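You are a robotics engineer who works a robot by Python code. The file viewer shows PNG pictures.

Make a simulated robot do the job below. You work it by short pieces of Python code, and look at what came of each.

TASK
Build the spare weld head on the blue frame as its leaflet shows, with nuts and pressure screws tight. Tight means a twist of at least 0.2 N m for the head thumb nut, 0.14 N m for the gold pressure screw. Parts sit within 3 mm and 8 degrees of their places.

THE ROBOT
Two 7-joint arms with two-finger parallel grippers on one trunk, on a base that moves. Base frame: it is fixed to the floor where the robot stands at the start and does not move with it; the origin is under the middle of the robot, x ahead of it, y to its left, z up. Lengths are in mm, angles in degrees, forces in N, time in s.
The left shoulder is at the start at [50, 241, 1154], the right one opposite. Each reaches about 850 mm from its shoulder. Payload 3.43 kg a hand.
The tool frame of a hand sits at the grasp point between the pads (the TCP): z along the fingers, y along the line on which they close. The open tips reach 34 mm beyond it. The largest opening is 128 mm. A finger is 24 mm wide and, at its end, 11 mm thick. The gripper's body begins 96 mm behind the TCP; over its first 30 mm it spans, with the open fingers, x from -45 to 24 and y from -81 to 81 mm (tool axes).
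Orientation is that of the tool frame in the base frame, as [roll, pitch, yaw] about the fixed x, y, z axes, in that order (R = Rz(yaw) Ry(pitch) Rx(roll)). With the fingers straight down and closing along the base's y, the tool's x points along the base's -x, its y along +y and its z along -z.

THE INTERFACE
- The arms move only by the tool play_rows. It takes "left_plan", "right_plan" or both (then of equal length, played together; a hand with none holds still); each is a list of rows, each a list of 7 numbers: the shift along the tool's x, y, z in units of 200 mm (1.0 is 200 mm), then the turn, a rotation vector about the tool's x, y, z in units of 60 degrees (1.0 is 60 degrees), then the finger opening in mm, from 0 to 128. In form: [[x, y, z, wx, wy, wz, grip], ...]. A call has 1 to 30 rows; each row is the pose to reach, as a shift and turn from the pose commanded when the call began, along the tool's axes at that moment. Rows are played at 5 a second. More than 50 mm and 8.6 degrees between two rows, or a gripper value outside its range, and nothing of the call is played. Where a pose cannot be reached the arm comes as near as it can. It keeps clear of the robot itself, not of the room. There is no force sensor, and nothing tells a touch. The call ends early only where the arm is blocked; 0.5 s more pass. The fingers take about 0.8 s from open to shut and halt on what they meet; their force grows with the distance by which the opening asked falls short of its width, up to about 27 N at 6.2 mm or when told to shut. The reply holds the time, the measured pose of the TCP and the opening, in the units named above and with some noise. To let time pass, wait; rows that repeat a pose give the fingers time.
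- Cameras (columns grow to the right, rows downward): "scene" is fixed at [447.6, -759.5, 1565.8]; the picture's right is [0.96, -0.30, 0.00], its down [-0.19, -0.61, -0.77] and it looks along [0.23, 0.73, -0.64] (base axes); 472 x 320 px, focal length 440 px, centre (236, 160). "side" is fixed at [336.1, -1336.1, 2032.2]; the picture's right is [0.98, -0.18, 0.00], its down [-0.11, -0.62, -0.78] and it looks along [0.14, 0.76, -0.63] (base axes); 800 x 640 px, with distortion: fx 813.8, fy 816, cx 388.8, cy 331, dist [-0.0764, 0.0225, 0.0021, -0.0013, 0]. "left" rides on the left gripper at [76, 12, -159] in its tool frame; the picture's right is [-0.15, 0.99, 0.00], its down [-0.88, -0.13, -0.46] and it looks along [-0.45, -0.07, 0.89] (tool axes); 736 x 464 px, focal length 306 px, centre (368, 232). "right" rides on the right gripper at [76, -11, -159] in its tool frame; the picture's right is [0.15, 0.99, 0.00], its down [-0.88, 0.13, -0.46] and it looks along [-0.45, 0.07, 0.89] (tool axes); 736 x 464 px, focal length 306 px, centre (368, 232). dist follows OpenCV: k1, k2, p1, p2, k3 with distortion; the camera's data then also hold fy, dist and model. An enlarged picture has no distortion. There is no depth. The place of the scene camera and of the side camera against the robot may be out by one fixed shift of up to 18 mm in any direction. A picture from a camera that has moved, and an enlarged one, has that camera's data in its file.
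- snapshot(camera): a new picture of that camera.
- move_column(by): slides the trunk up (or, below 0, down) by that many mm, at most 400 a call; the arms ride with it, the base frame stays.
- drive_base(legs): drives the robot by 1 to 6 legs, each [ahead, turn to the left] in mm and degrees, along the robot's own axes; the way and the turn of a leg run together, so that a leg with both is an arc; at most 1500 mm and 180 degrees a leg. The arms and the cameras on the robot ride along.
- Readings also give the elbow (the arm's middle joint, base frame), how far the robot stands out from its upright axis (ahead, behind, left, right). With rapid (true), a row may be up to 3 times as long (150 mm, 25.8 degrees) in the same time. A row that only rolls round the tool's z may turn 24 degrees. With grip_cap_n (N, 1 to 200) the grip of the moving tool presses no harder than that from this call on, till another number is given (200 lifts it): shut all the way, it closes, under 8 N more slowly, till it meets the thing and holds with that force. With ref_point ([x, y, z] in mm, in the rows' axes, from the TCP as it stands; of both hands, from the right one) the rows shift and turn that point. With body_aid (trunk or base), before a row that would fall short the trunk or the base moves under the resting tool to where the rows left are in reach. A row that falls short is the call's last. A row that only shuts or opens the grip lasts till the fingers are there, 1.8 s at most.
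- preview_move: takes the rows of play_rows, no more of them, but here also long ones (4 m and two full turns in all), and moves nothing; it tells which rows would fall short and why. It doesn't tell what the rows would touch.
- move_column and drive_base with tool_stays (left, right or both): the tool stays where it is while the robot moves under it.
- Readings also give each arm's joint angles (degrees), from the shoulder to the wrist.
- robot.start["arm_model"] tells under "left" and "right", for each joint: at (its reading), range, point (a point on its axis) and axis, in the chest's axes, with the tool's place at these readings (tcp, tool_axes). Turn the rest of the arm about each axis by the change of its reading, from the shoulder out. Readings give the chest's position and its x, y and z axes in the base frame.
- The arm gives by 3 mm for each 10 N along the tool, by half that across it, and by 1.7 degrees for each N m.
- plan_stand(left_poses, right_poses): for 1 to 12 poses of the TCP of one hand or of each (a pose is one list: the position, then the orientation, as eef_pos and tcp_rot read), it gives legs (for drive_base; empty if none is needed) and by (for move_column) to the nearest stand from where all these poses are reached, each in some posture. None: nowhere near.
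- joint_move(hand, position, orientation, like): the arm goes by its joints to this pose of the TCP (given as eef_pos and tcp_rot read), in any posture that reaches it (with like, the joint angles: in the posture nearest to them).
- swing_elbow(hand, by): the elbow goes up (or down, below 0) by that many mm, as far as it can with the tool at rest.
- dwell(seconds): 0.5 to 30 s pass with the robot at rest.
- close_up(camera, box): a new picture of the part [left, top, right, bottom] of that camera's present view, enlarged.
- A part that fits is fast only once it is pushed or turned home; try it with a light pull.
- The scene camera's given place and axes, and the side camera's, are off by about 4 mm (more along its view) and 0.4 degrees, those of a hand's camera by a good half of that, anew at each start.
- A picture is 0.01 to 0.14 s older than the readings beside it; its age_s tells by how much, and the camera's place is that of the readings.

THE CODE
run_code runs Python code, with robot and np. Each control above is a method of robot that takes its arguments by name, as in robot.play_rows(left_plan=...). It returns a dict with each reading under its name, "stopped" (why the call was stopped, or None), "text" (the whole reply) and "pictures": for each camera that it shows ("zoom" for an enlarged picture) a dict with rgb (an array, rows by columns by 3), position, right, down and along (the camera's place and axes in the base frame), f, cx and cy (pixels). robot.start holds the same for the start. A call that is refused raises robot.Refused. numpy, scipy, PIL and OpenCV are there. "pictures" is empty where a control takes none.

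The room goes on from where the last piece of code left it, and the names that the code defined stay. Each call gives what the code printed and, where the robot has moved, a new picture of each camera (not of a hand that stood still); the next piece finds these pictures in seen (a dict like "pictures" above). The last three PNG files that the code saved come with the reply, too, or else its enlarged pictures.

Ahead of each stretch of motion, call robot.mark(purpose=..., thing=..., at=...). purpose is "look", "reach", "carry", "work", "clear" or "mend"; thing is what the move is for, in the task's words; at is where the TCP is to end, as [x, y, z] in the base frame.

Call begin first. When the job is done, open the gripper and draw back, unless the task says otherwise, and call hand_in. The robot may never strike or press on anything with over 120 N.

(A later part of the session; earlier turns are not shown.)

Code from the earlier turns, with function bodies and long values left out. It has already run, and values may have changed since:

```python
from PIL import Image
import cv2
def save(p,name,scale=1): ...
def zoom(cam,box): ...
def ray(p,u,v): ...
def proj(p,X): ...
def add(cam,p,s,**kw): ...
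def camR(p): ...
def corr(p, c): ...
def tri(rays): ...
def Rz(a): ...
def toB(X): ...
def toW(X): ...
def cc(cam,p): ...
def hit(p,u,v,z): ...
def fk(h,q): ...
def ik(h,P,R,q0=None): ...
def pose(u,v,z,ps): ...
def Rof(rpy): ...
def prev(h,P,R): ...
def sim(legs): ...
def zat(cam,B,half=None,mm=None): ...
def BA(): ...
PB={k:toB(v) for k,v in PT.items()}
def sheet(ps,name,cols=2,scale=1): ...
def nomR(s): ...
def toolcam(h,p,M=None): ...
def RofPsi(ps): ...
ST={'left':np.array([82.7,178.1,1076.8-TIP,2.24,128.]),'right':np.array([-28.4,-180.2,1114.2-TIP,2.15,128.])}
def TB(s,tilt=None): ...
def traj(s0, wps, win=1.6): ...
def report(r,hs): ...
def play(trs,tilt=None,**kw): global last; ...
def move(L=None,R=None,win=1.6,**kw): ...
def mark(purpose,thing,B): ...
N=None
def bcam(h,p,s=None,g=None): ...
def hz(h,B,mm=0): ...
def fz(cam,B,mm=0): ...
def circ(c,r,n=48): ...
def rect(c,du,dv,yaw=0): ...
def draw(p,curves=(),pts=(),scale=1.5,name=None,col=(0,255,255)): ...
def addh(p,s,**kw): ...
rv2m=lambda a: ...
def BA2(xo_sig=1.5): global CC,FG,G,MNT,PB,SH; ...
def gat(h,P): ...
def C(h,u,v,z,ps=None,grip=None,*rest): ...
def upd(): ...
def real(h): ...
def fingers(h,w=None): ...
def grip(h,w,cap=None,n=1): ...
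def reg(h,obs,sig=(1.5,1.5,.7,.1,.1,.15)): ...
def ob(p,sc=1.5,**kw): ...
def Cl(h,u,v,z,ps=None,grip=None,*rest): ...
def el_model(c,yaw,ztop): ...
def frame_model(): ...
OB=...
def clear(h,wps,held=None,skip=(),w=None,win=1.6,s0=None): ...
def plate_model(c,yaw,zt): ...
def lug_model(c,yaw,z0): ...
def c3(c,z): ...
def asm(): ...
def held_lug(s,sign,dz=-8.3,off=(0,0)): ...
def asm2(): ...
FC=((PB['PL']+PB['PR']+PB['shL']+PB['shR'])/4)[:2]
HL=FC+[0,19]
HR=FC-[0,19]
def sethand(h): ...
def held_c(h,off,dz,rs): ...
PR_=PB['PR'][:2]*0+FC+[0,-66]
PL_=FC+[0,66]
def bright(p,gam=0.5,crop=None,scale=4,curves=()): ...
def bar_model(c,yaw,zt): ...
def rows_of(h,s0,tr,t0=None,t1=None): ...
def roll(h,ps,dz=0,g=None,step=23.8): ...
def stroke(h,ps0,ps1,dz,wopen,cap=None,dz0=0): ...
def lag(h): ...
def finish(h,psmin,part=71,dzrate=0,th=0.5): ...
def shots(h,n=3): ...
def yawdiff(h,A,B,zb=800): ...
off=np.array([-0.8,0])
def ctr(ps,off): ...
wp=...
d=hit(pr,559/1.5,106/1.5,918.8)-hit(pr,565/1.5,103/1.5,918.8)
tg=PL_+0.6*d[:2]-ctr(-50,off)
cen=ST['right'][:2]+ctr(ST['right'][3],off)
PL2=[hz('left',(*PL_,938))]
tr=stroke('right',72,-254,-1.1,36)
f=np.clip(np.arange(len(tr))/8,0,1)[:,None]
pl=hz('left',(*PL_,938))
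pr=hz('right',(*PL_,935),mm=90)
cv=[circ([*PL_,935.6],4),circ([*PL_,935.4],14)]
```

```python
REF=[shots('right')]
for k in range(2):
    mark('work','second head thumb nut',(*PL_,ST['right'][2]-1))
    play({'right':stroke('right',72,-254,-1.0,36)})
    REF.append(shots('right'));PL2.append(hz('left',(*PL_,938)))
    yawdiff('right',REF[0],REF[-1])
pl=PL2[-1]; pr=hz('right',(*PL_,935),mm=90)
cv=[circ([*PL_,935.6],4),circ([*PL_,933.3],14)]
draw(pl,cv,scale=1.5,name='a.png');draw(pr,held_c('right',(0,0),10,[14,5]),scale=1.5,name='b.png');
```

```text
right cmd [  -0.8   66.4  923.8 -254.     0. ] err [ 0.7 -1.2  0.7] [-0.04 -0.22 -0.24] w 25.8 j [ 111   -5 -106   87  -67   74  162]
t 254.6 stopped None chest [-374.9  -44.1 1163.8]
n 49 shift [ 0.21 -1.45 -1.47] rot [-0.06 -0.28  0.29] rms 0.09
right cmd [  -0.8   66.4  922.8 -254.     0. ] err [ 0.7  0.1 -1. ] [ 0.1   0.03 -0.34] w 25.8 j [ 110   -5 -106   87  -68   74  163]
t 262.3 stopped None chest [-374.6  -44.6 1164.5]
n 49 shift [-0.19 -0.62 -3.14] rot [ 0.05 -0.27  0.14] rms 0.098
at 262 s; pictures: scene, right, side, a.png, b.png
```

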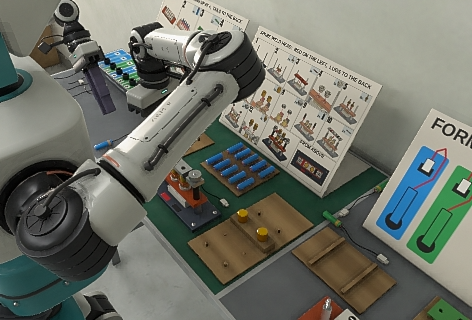

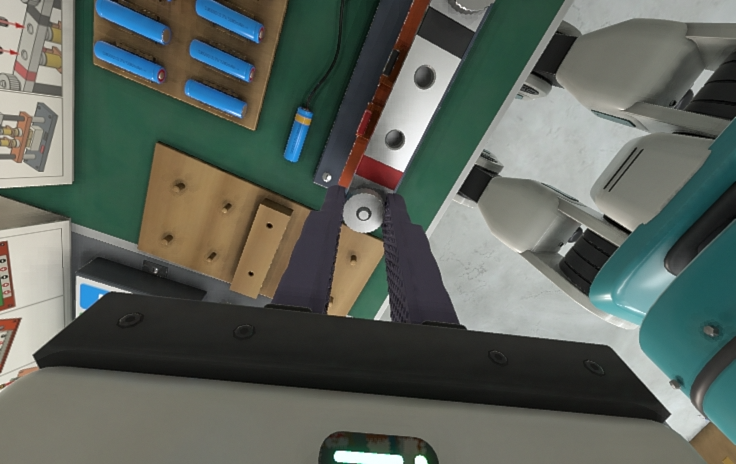

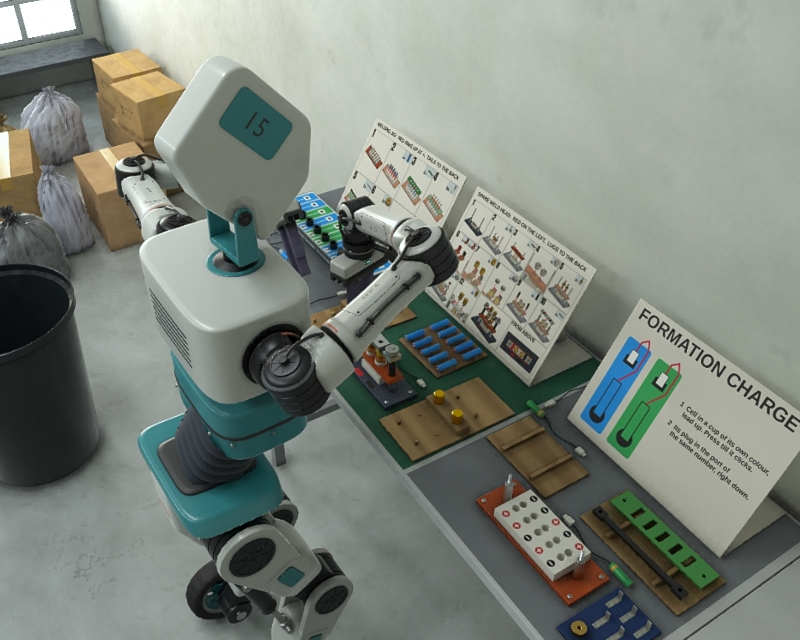

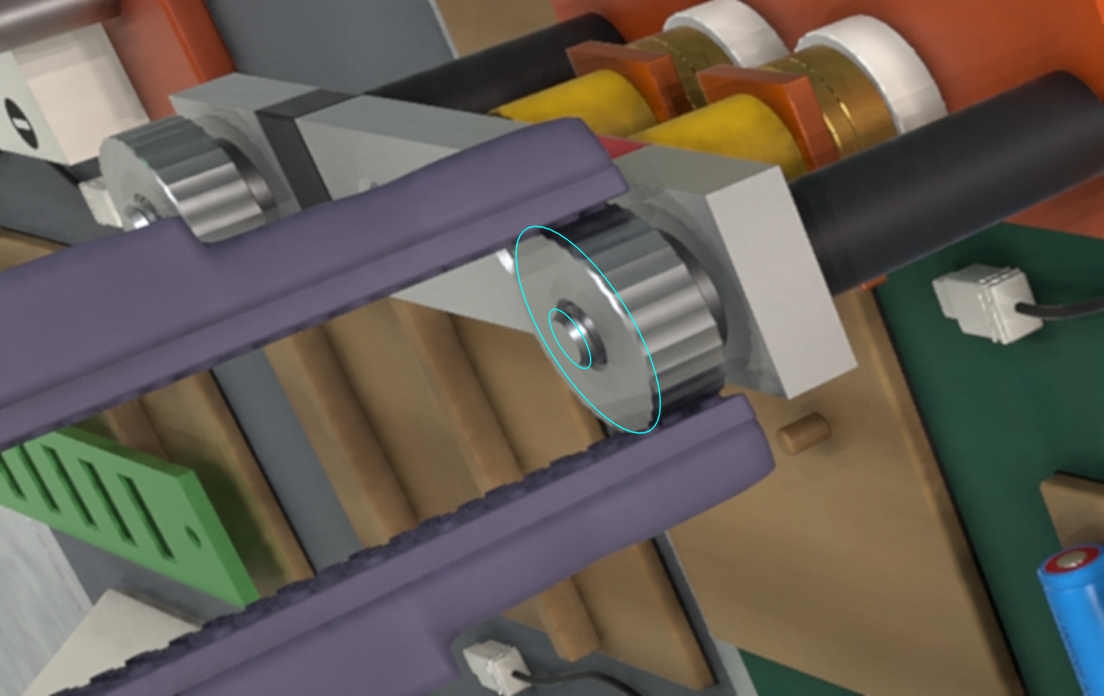

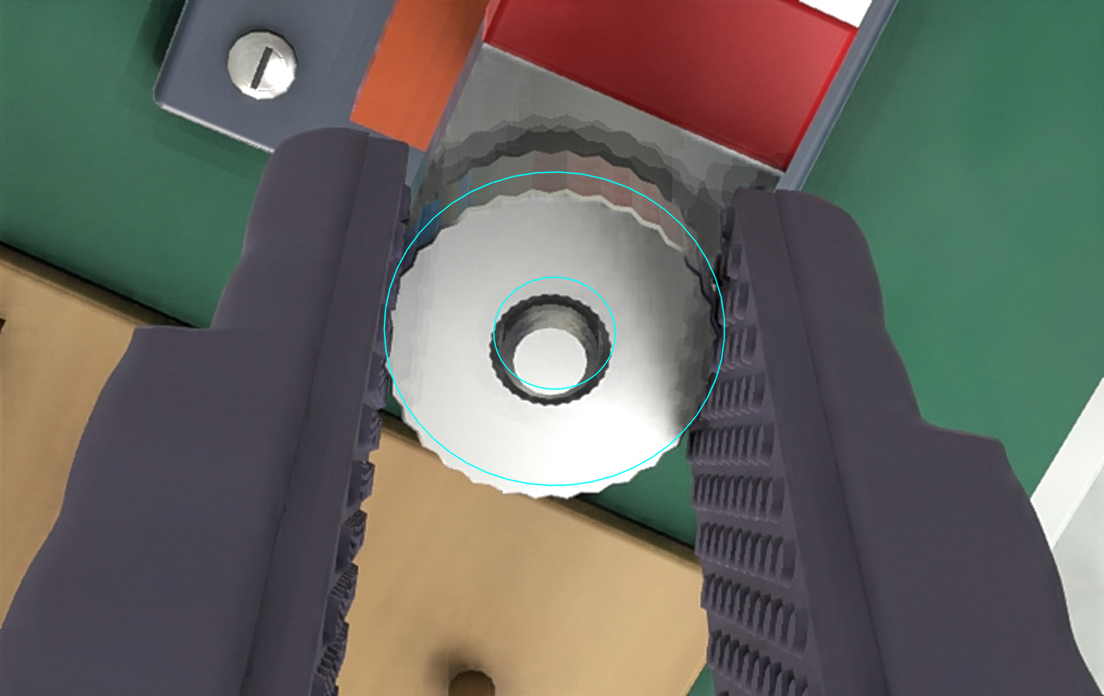

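```python
mark('work','second head thumb nut',(*PL_,922.5))
play({'right':stroke('right',72,-207,-0.4,36)})
q1=hz('left',(*PL_,938));r1=hz('right',(*PL_,935),mm=90)
play({'right':roll('right',-254,0)})
A=shots('right');q2=hz('left',(*PL_,938));r2=hz('right',(*PL_,935),mm=90)
for R_ in REF: yawdiff('right',R_,A)
im=np.hstack([bright(q,0.8,(300,110,520,320),3) for q in (PL2[-1],q1,q2)]);Image.fromarray(im).save('a.png')
draw(r2,held_c('right',(0,0),10,[14,5]),scale=1.5,name='b.png');
```

```text
right cmd [  -0.8   66.4  922.4 -207.     0. ] err [ 0.9  1.8 -0.7] [ 0.31 -0.05  0.56] w 25.9 j [ 106   -4 -102   87  -73   78  116]
t 269.6 stopped None chest [-374.5  -44.4 1164.8]
right cmd [  -0.8   66.4  922.4 -254.     0. ] err [-1.1 -0.1  1.3] [ 0.06 -0.19  0.46] w 26.3 j [ 110   -5 -106   87  -68   75  162]
t 270.4 stopped None chest [-374.6  -44.8 1164.8]
n 49 shift [ 0.09 -0.85 -3.5 ] rot [ 0.01 -0.19  0.83] rms 0.107
n 66 shift [-0.39  0.6  -2.35] rot [ 0.07 -0.04  0.56] rms 0.09
n 58 shift [-0.28 -0.   -0.46] rot [-0.18 -0.16  0.7 ] rms 0.101
at 270 s; pictures: scene, side, a.png, b.png
```

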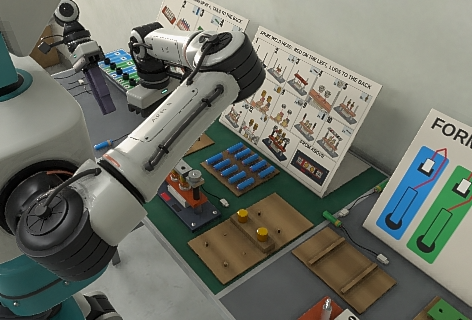

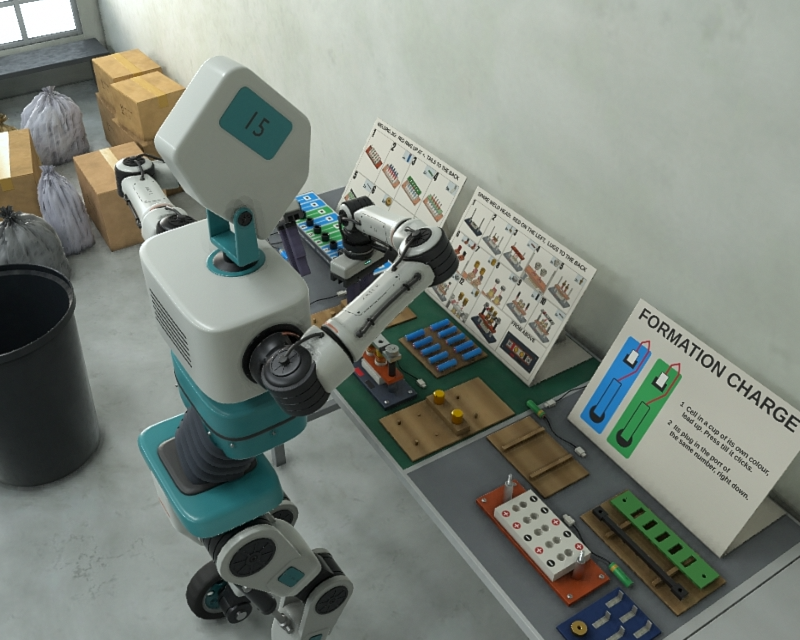

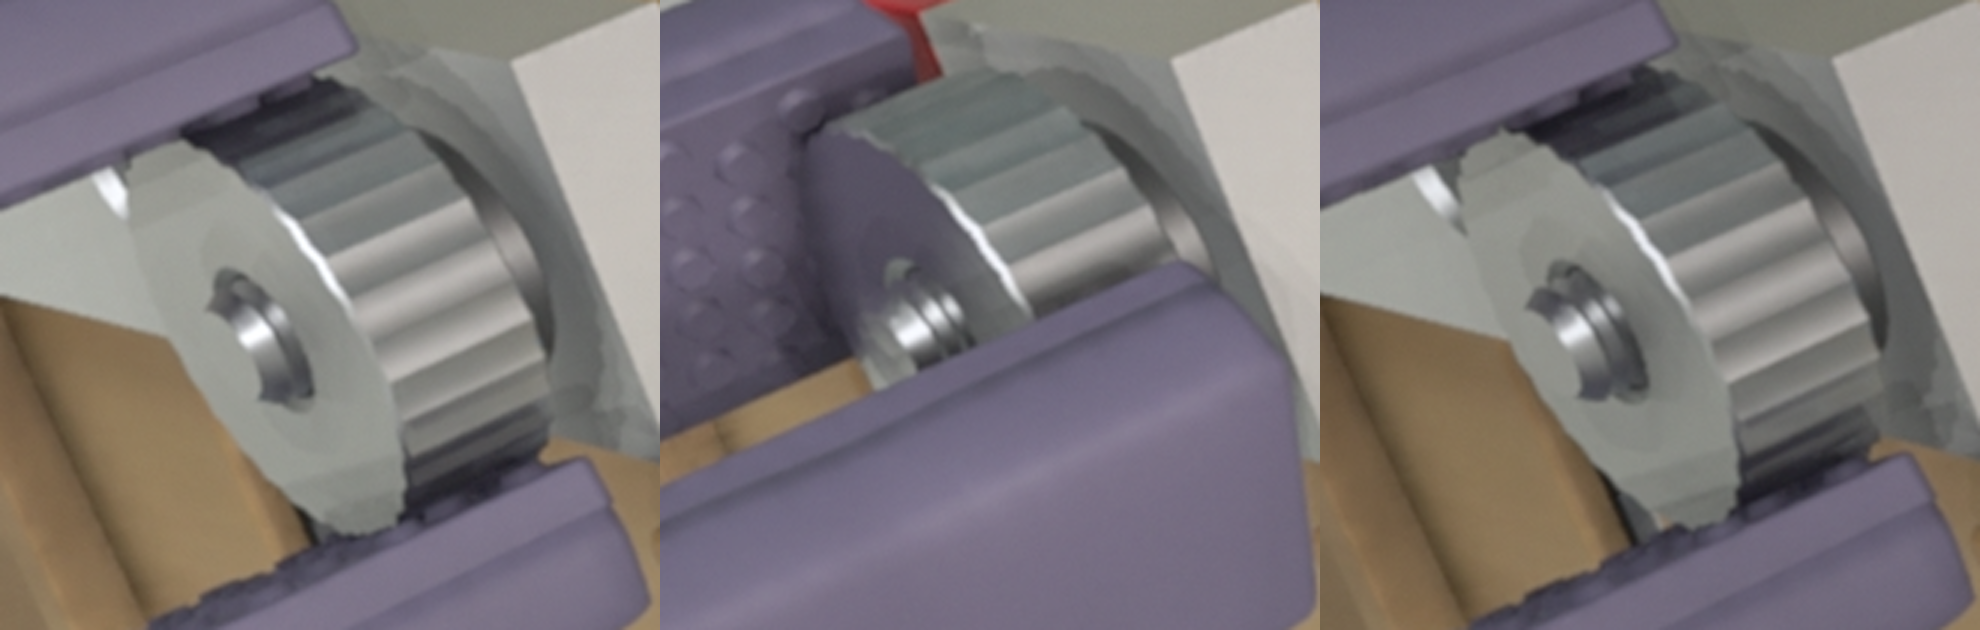

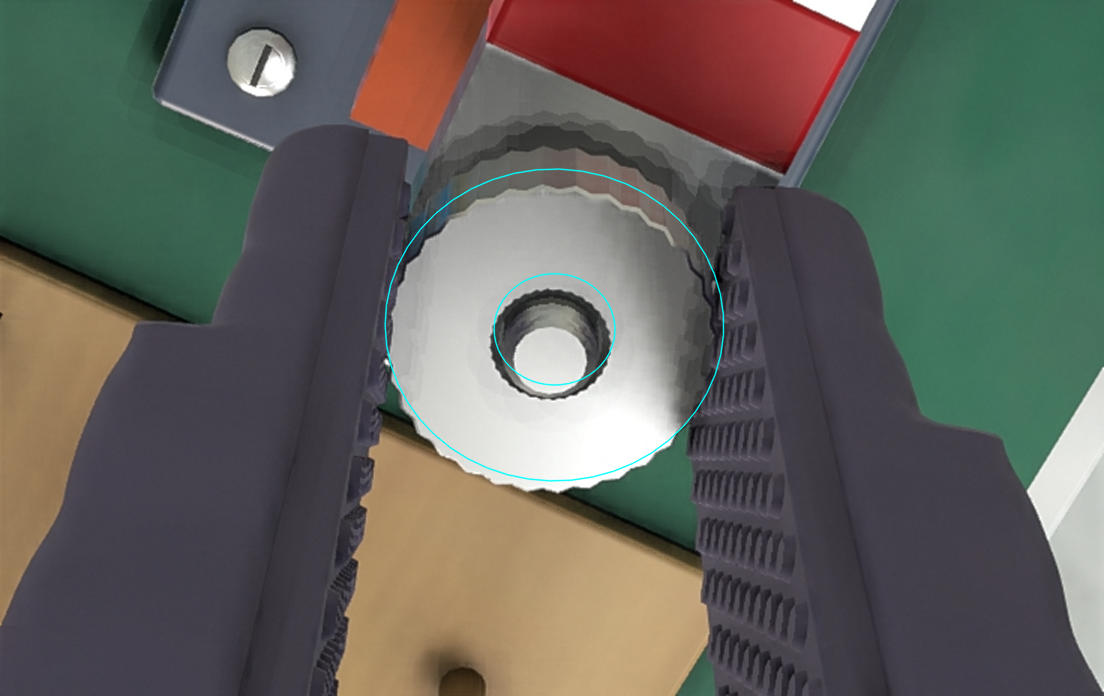

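```python
mark('clear','second head thumb nut',(*PL_,922.5))
grip('right',38)
B_=shots('right');x=yawdiff('right',A,B_)
for R_ in REF: yawdiff('right',R_,B_)
OB['nutL']=(*PL_,14,932.7)
print({k:np.round(v,2) for k,v in PB.items() if k.startswith('sc')},HL,HR)
pz=hz('right',(*FC,919),mm=110);draw(pz,bar_model(FC,0,918.8),scale=1.5,name='b.png')
pl=hz('left',(*FC,925));draw(pl,scale=1.5,name='a.png')
ps_=fz('scene',(59,-190,835));draw(ps_,scale=2,name='c.png');
```

```text
right cmd [  -0.8   66.4  922.4 -254.    38. ] err [-1.2 -0.2  1.2] [ 0.1   0.03 -0.04] w 37.8 j [ 110   -5 -106   87  -68   75  162]
t 271.1 stopped None chest [-374.6  -44.8 1164.8]
n 64 shift [ 0.1  -0.11  0.  ] rot [-0.01  0.08 -0.51] rms 0.117
n 49 shift [-0.06 -1.07 -3.83] rot [ 0.06 -0.22  0.32] rms 0.152
n 66 shift [-0.53  0.65 -2.2 ] rot [-0.03 -0.07  0.03] rms 0.144
n 58 shift [ 0.05 -0.22 -0.25] rot [-0.14  0.02  0.17] rms 0.105
{'scA': array([  59.51, -155.73,  846.12]), 'scB': array([  58.53, -223.35,  846.26])} [-1.86 20.47] [ -1.86 -17.53]
at 271 s; pictures: scene, right, side, b.png, a.png, c.png
```

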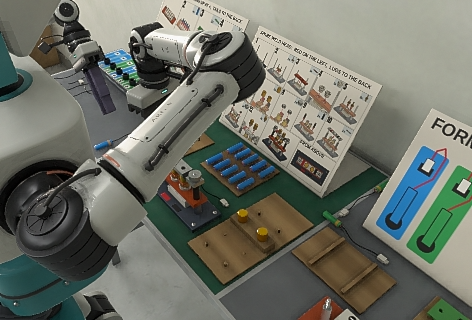

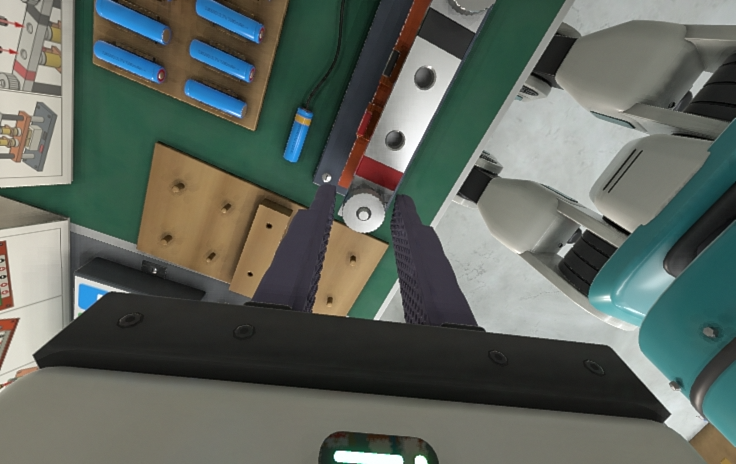

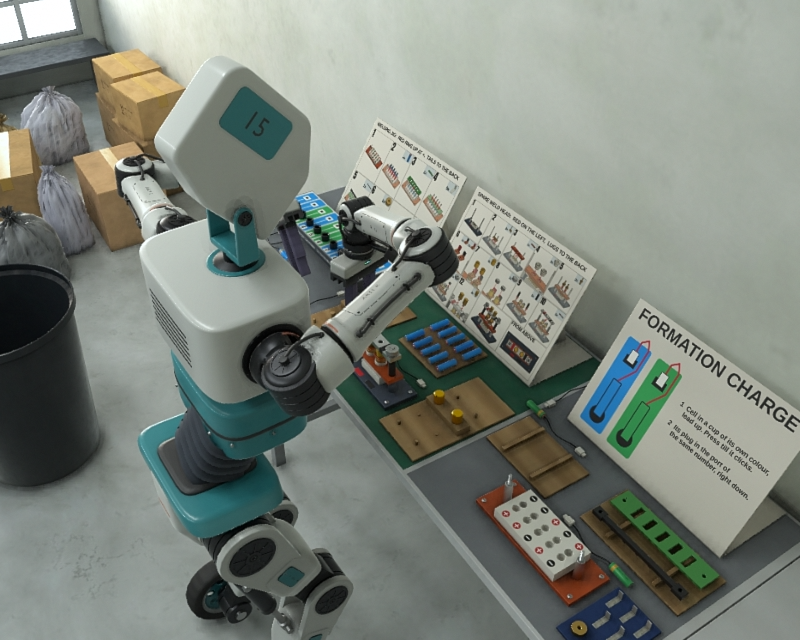

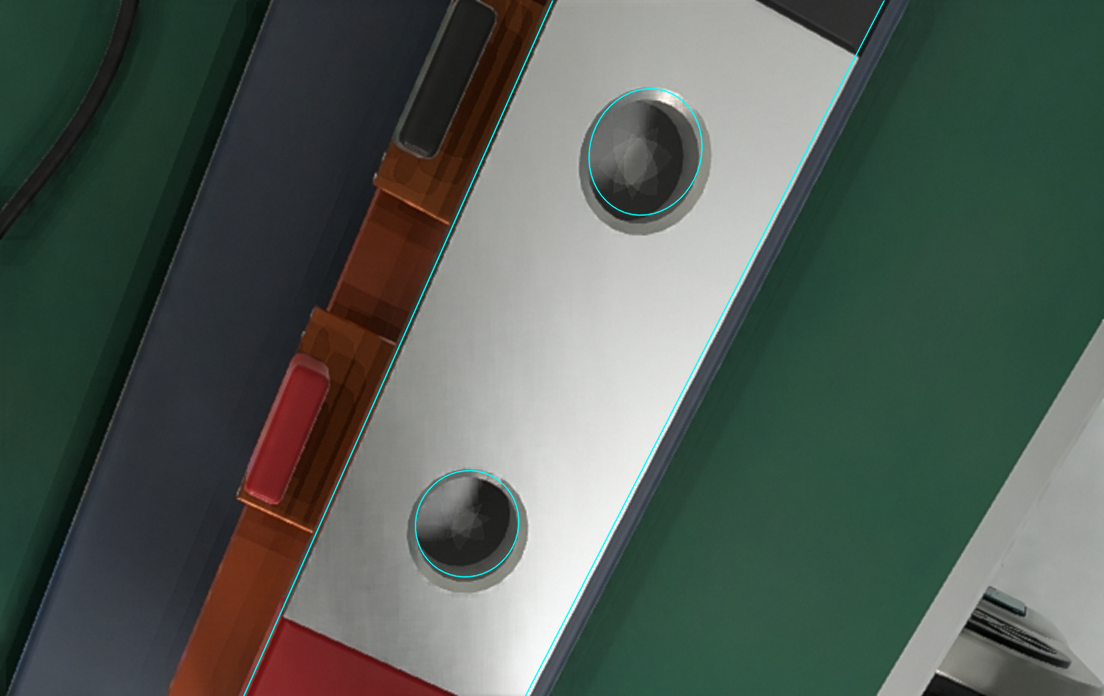

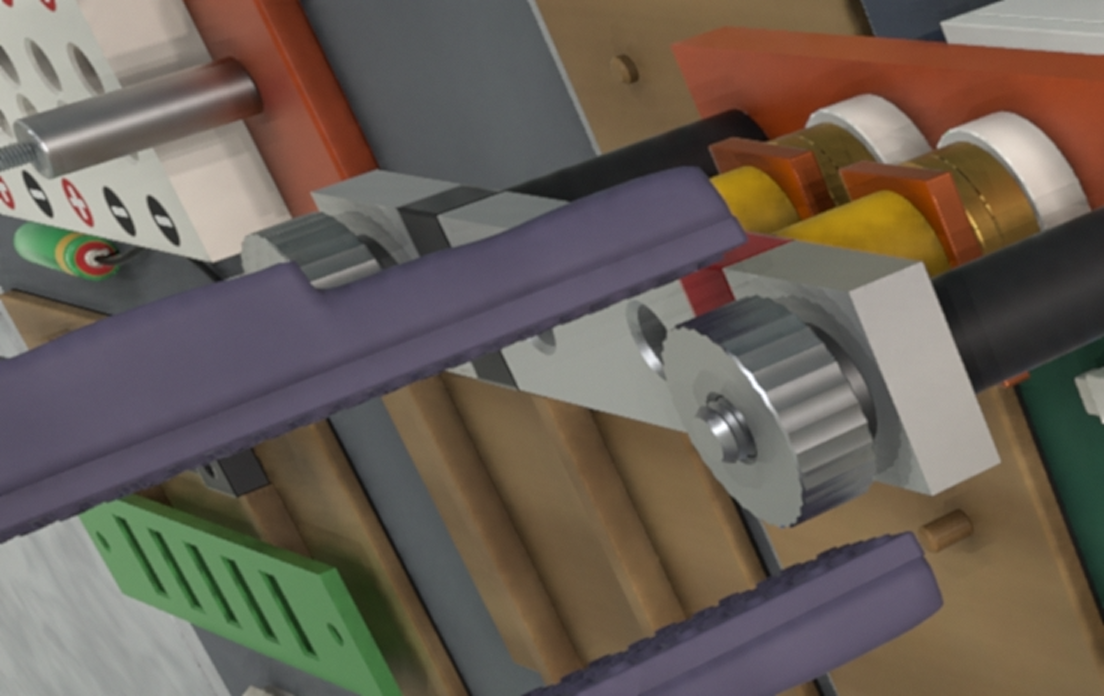

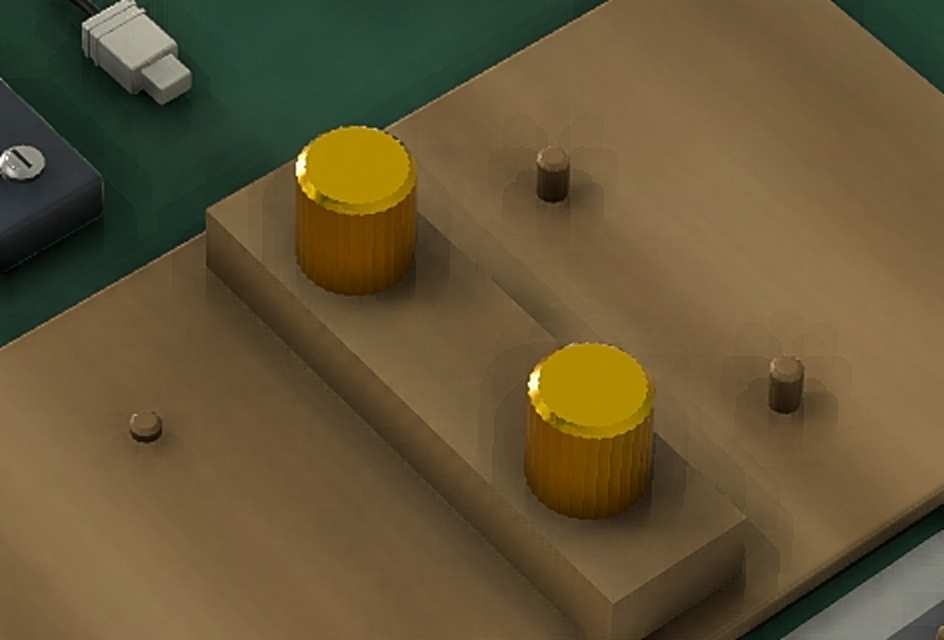

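```python
wp=[(N,N,944,-240,38,12),(-0.8,-64.5,946,-176,38,30),(-0.8,-64.5,922.5,-160,38,10)]
clear('right',wp)
mark('reach','first head thumb nut',(*PR_,922.5))
move(R=wp);sethand('right')
q0=hz('left',(*PR_,936));pr=hz('right',(*PR_,935),mm=90)
draw(pr,held_c('right',(0,0),10,[14,5]),scale=1.5,name='b.png');draw(q0,scale=1.5,name='a.png');
```

```text
rows 14 near {'postL': 7.6, 'postR': 8.2, 'bar0': 3.6, 'bar1': 3.6, 'bar2': 3.6, 'bar3': 3.6, 'bar4': 4.0, 'bar7': 9.9, 'bar8': 3.5, 'bar9': 3.5, 'bar10': 3.5, 'nutR': 3.9, 'nutL': 4.3}
right cmd [  -0.8  -64.5  922.5 -160.    38. ] err [-0.1  0.  -0.4] [ 0.26 -0.12  0.06] w 37.8 j [ 104   20 -100  110  -79   81   70]
t 274.2 stopped None chest [-374.5  -44.8 1164.8]
at 274 s; pictures: scene, right, side, b.png, a.png
```

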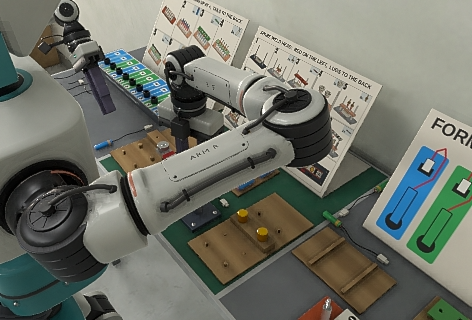

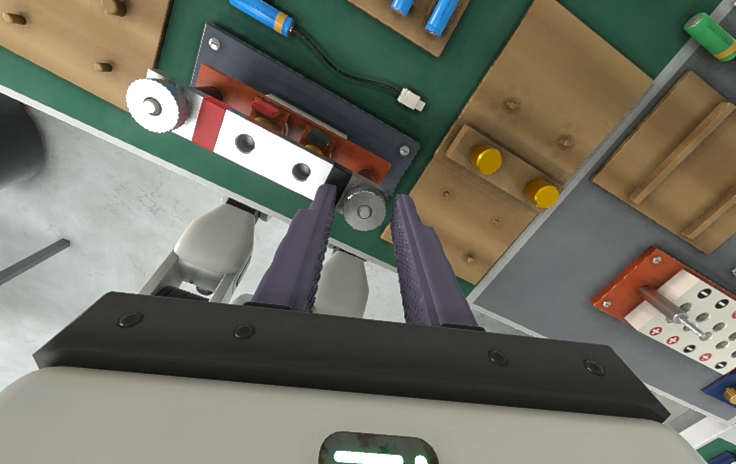

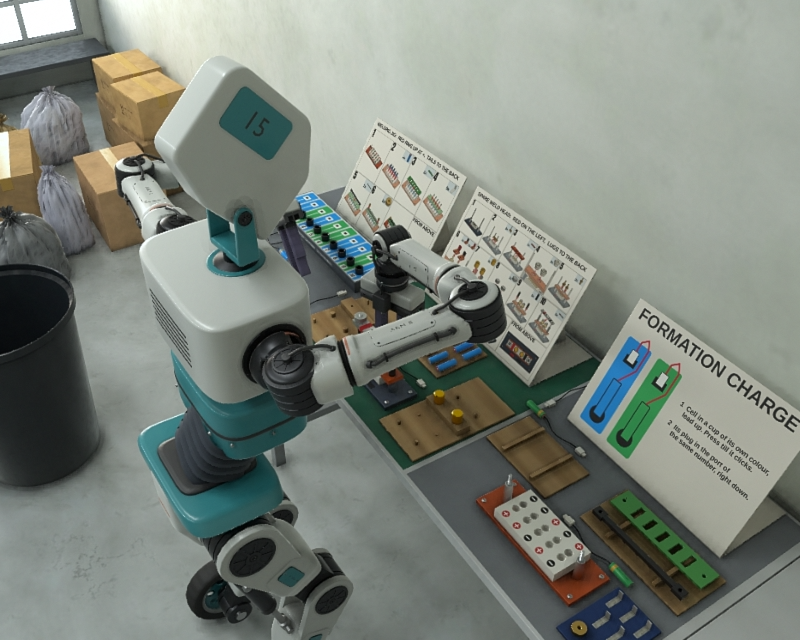

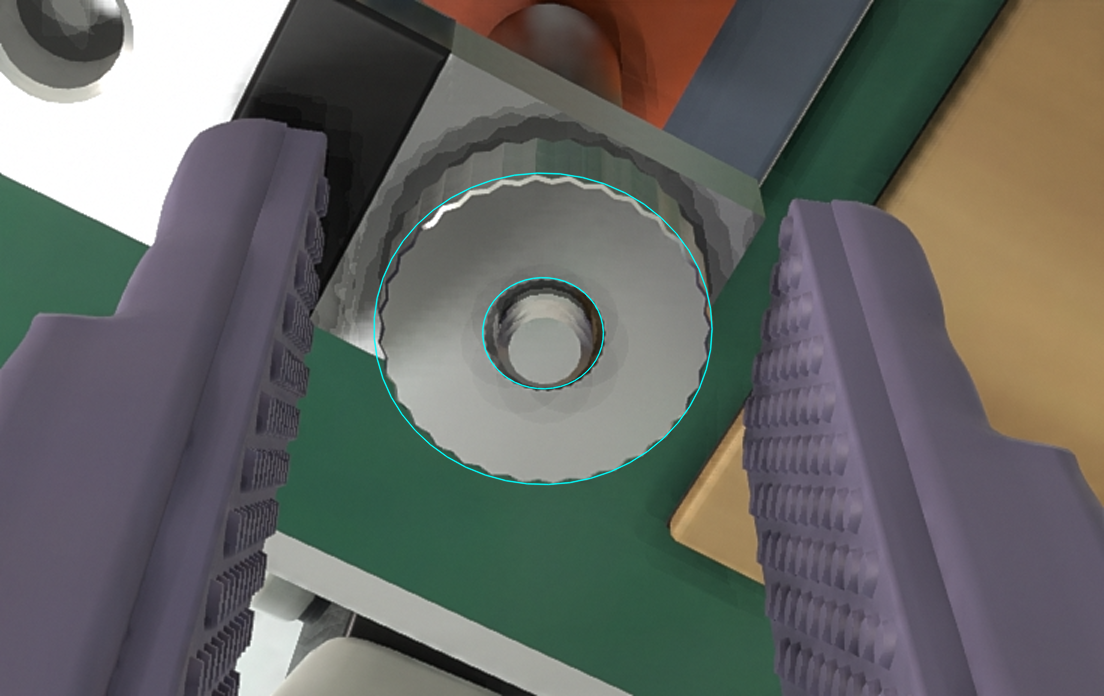

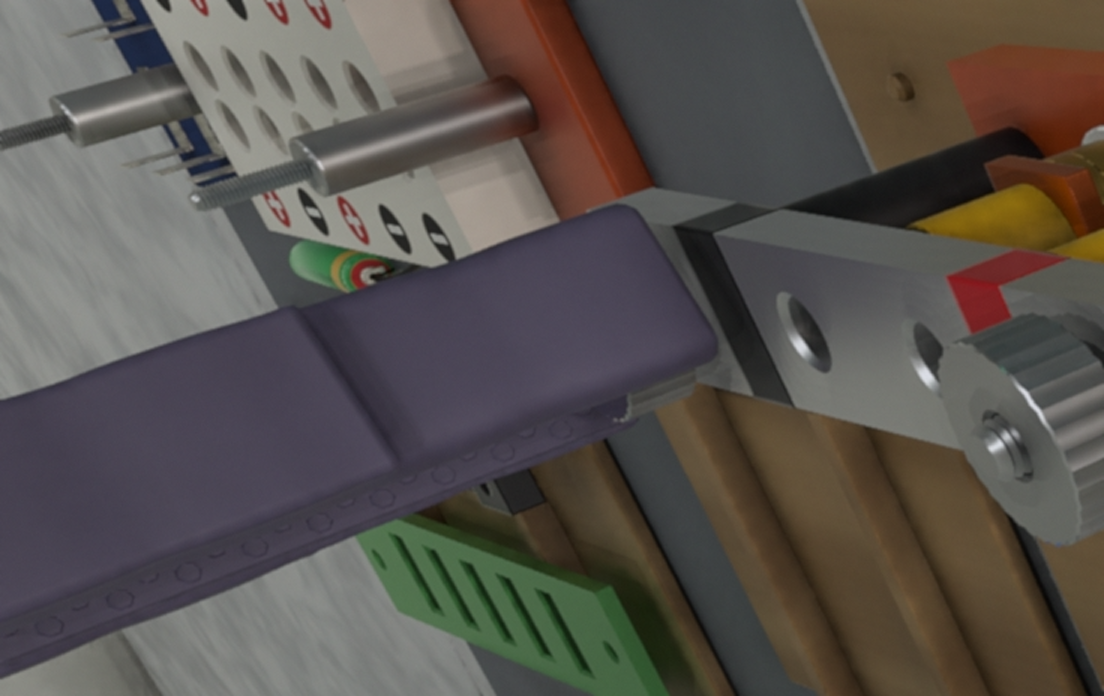

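```python
from scipy.ndimage import map_coordinates
def knurl(p,c,z,r,n=None):
    a=np.radians(np.arange(0,360,0.5));g=p['rgb'].astype(float).mean(2);out=[]
    for rr in r:
        X=np.stack([c[0]+rr*np.cos(a),c[1]+rr*np.sin(a),z+0*a],1);uv=proj(p,X)-.5
        out.append(map_coordinates(g,[uv[:,1],uv[:,0]],order=1))
    F=np.fft.rfft(np.array(out),axis=1).sum(0)
    if n is None: n=18+np.argmax(np.abs(F[18:50]))
    return n,round(float(-np.degrees(np.angle(F[n]))/n),2),round(float(abs(F[n])))
print(knurl(pr,PR_,932.3,[13.2,13.5,13.8]))
pr0=pr
mark('work','first head thumb nut',(*PR_,922.5))
tr=np.vstack([np.r_[ST['right'][:4],0],roll('right',-207,0,0)])
play({'right':tr})
A=shots('right');pr=hz('right',(*PR_,935),mm=90)
draw(pr,held_c('right',(0,0),10,[14,5]),scale=1.5,name='b.png');print(knurl(pr,PR_,932.3,[13.2,13.5,13.8]))
```

```text
(np.int64(32), -4.42, 6233)
right cmd [  -0.8  -64.5  922.5 -207.     0. ] err [0.3 0.8 0.4] [-0.14 -0.27  0.26] w 27.0 j [ 108   20 -103  110  -77   78  115]
t 275.7 stopped None chest [-374.6  -44.8 1164.9]
(np.int64(30), -0.36, 7368)
at 276 s; pictures: scene, right, side, b.png
```

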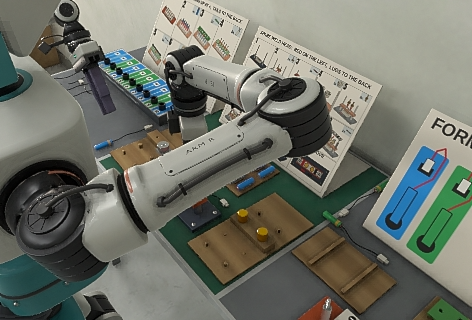

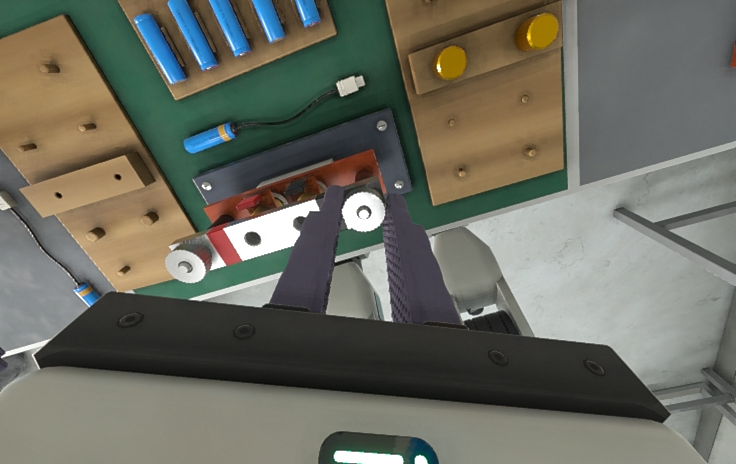

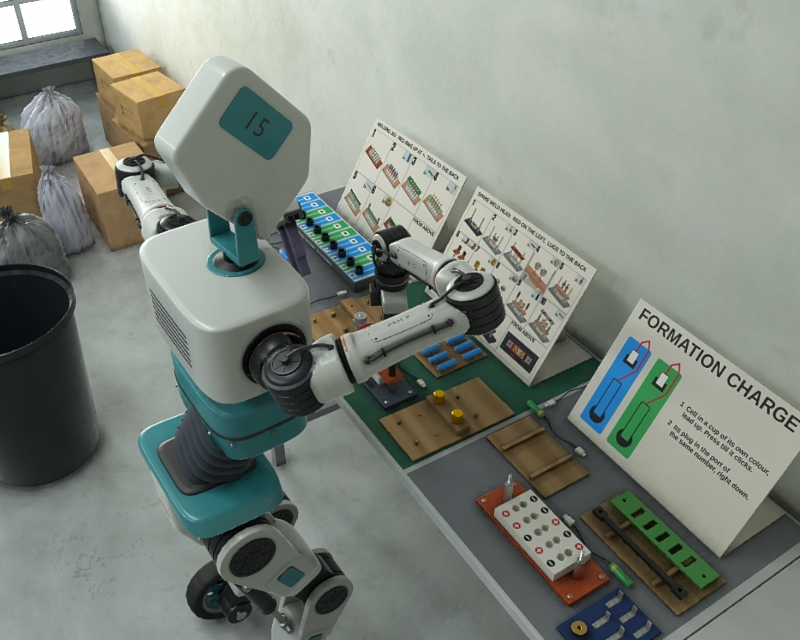

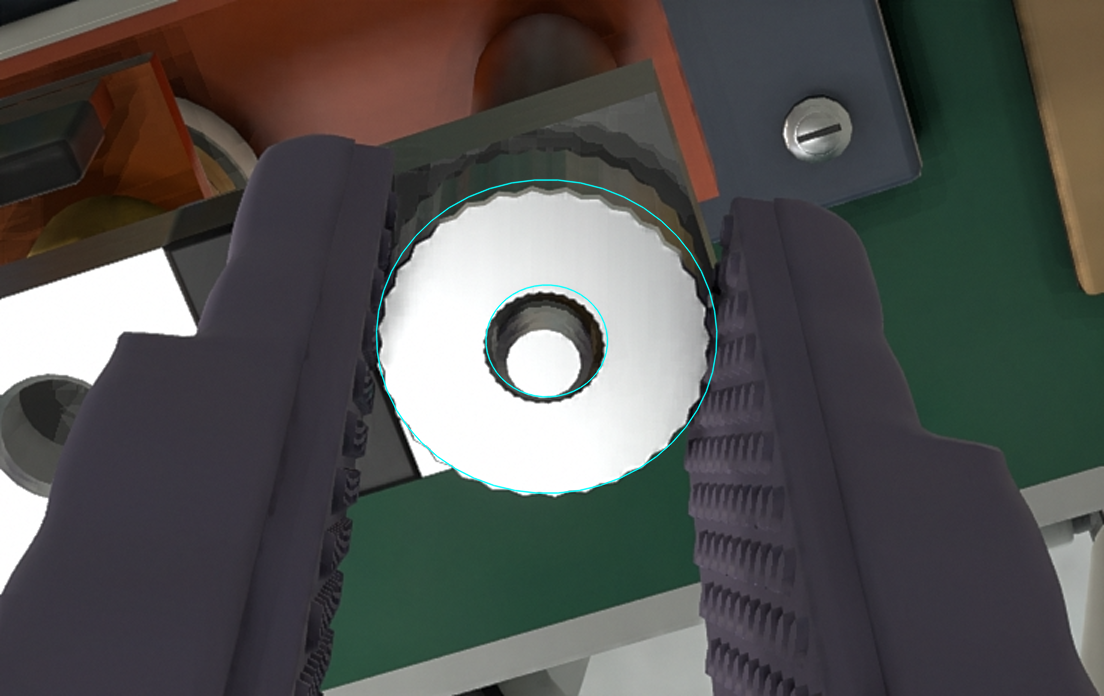

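```python
def unwrap(p,c,z,r0=9,r1=16):
    a=np.radians(np.arange(0,360,0.25));rr=np.linspace(r1,r0,100)
    X=np.stack([c[0]+rr[:,None]*np.cos(a),c[1]+rr[:,None]*np.sin(a),z+0*rr[:,None]*a],-1).reshape(-1,3);uv=(proj(p,X)-.5).astype(np.float32).reshape(100,-1,2)
    return cv2.remap(np.ascontiguousarray(p['rgb']),uv[...,0],uv[...,1],cv2.INTER_CUBIC)
mark('clear','first head thumb nut',(*PR_,922.5))
grip('right',38)
B_=shots('right');x=yawdiff('right',A,B_)
pr1=hz('right',(*PR_,935),mm=90)
c0=hit(pr0,544/1.5,334/1.5,932.5);c1=hit(pr,544.5/1.5,347/1.5,932.5)
Image.fromarray(np.vstack([unwrap(pr0,c0,932.2),unwrap(pr,c1,932.2),unwrap(pr1,c1,932.2)])).save('a.png')
print([knurl(p_,c_,932.3,[13.2,13.5,13.8],30) for p_,c_ in((pr0,c0),(pr,c1),(pr1,c1))])
```

```text
right cmd [  -0.8  -64.5  922.5 -207.    38. ] err [0.2 1.2 0.4] [-0.09 -0.18 -0.14] w 37.7 j [ 108   20 -103  110  -77   78  116]
t 276.7 stopped None chest [-374.5  -44.7 1165. ]
n 156 shift [ 0.02  0.42 -0.01] rot [-0.01  0.02 -0.57] rms 0.135
[(30, 0.24, 1927), (30, -4.82, 4206), (30, 5.5, 2944)]
at 277 s; pictures: scene, right, side, a.png
```

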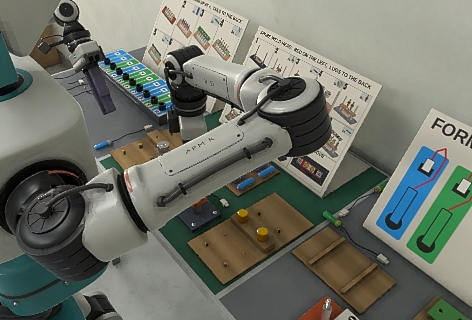

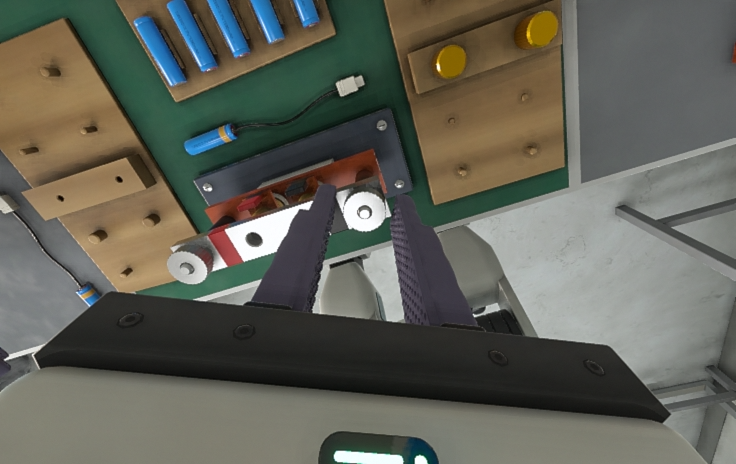

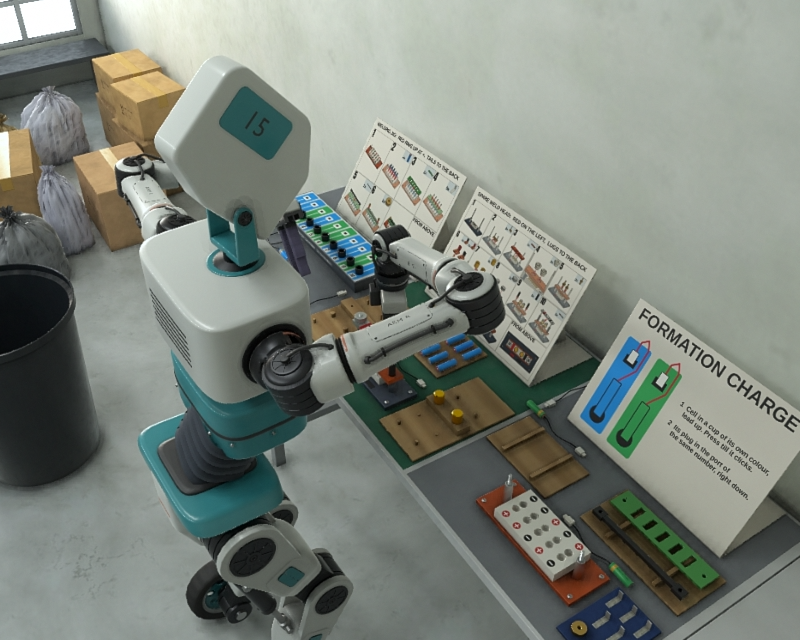

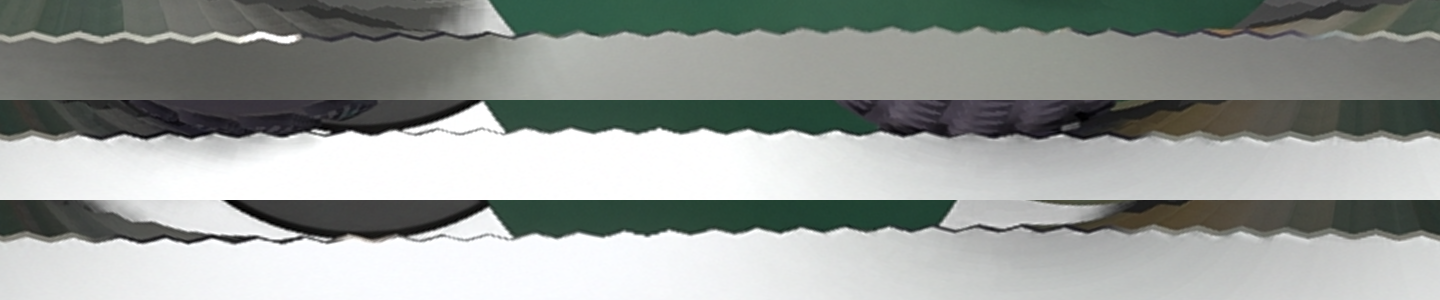

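```python
sa=PB['scA']
wp=[(N,N,944,-195,38,12),C('right',40,-125,935,-140,36,25),C('right',sa[0],sa[1],880,-100,34,25),C('right',sa[0],sa[1],854,-90,34,14)]
clear('right',wp)
mark('reach','first gold pressure screw',(sa[0],sa[1],854))
move(R=wp);sethand('right')
pr=hz('right',sa,mm=90)
draw(pr,[circ(sa,10),circ(sa-[0,0,1.5],11.5),circ([*sa[:2],824],11.5)],scale=1.5,name='b.png');
```

```text
rows 17 near {'postR': 3.2, 'scA': 8.2, 'bar0': 3.6, 'bar1': 3.6, 'bar2': 3.6, 'bar3': 3.6, 'bar4': 4.1, 'nutR': 4.5}
right cmd [  60.8 -156.4  853.9  -90.    34. ] err [ 0.5 -0.2  0.4] [-0.   -0.1  -0.07] w 34.4 j [  94   34 -103  106  -90   79  -17]
t 280.7 stopped None chest [-374.6  -44.  1166.7]
at 281 s; pictures: scene, right, side, b.png
```

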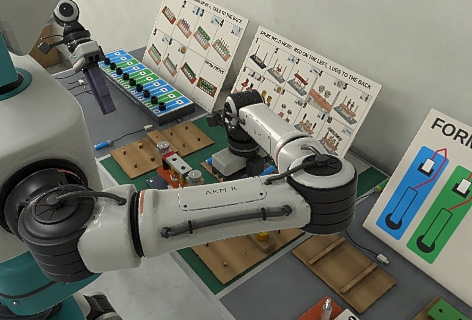

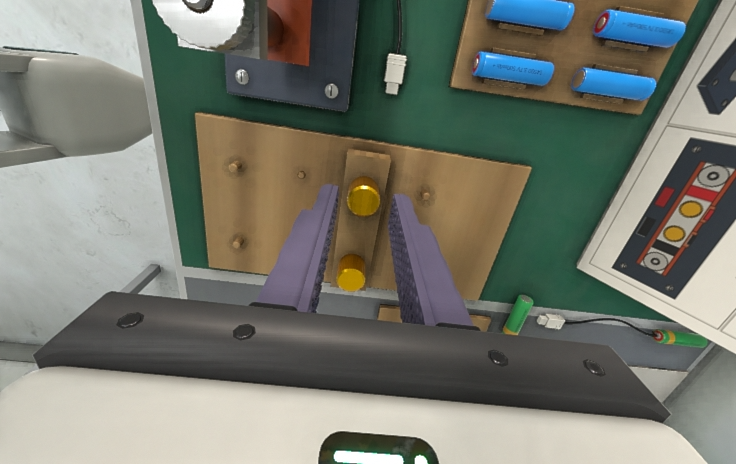

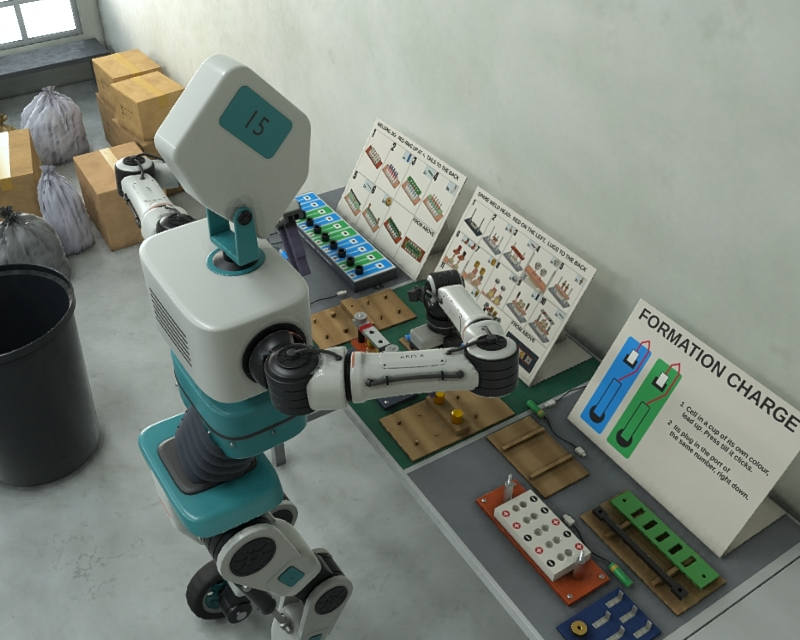

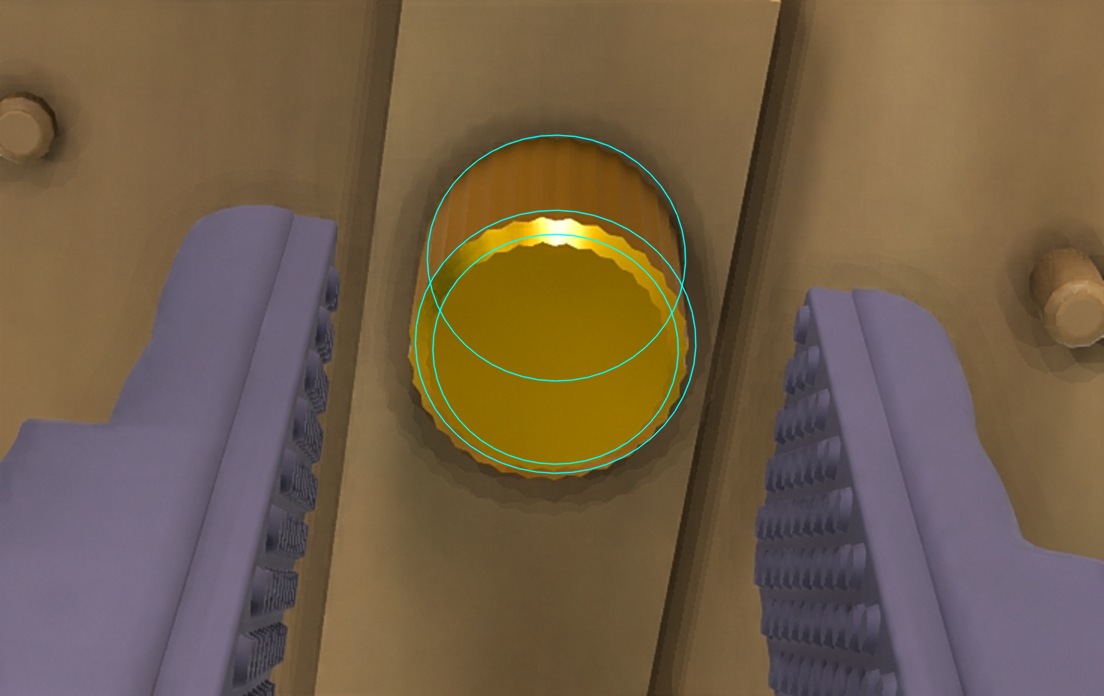

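```python
c=hit(pr,549.5/1.5,348/1.5,sa[2]-1.5);print(c-sa)
mark('reach','first gold pressure screw',(c[0],c[1],836.5))
move(R=[Cl('right',c[0],c[1],836.5,None,34,8)],win=1.2)
grip('right',0)
pr=hz('right',sa,mm=90)
draw(pr,held_c('right',(0,0),9.6,[10])+held_c('right',(0,0),8.1,[11.5])+held_c('right',(0,0),-12.5,[11.5]),scale=1.5,name='b.png');
```

```text
[-0.47 -0.33 -1.5 ]
right cmd [  60.3 -156.7  836.4  -90.    34. ] err [ 0.9 -0.1 -1.4] [ 0.    0.   -0.17] w 34.4 j [  92   34 -104  106  -92   78  -16]
t 281.9 stopped None chest [-374.6  -44.  1166.7]
right cmd [  60.3 -156.7  836.4  -90.     0. ] err [ 1.1 -0.1 -1.3] [ 0.    0.   -0.17] w 21.9 j [  92   34 -104  105  -92   78  -17]
t 282.7 stopped None chest [-374.5  -43.9 1166.7]
at 283 s; pictures: scene, right, side, b.png
```

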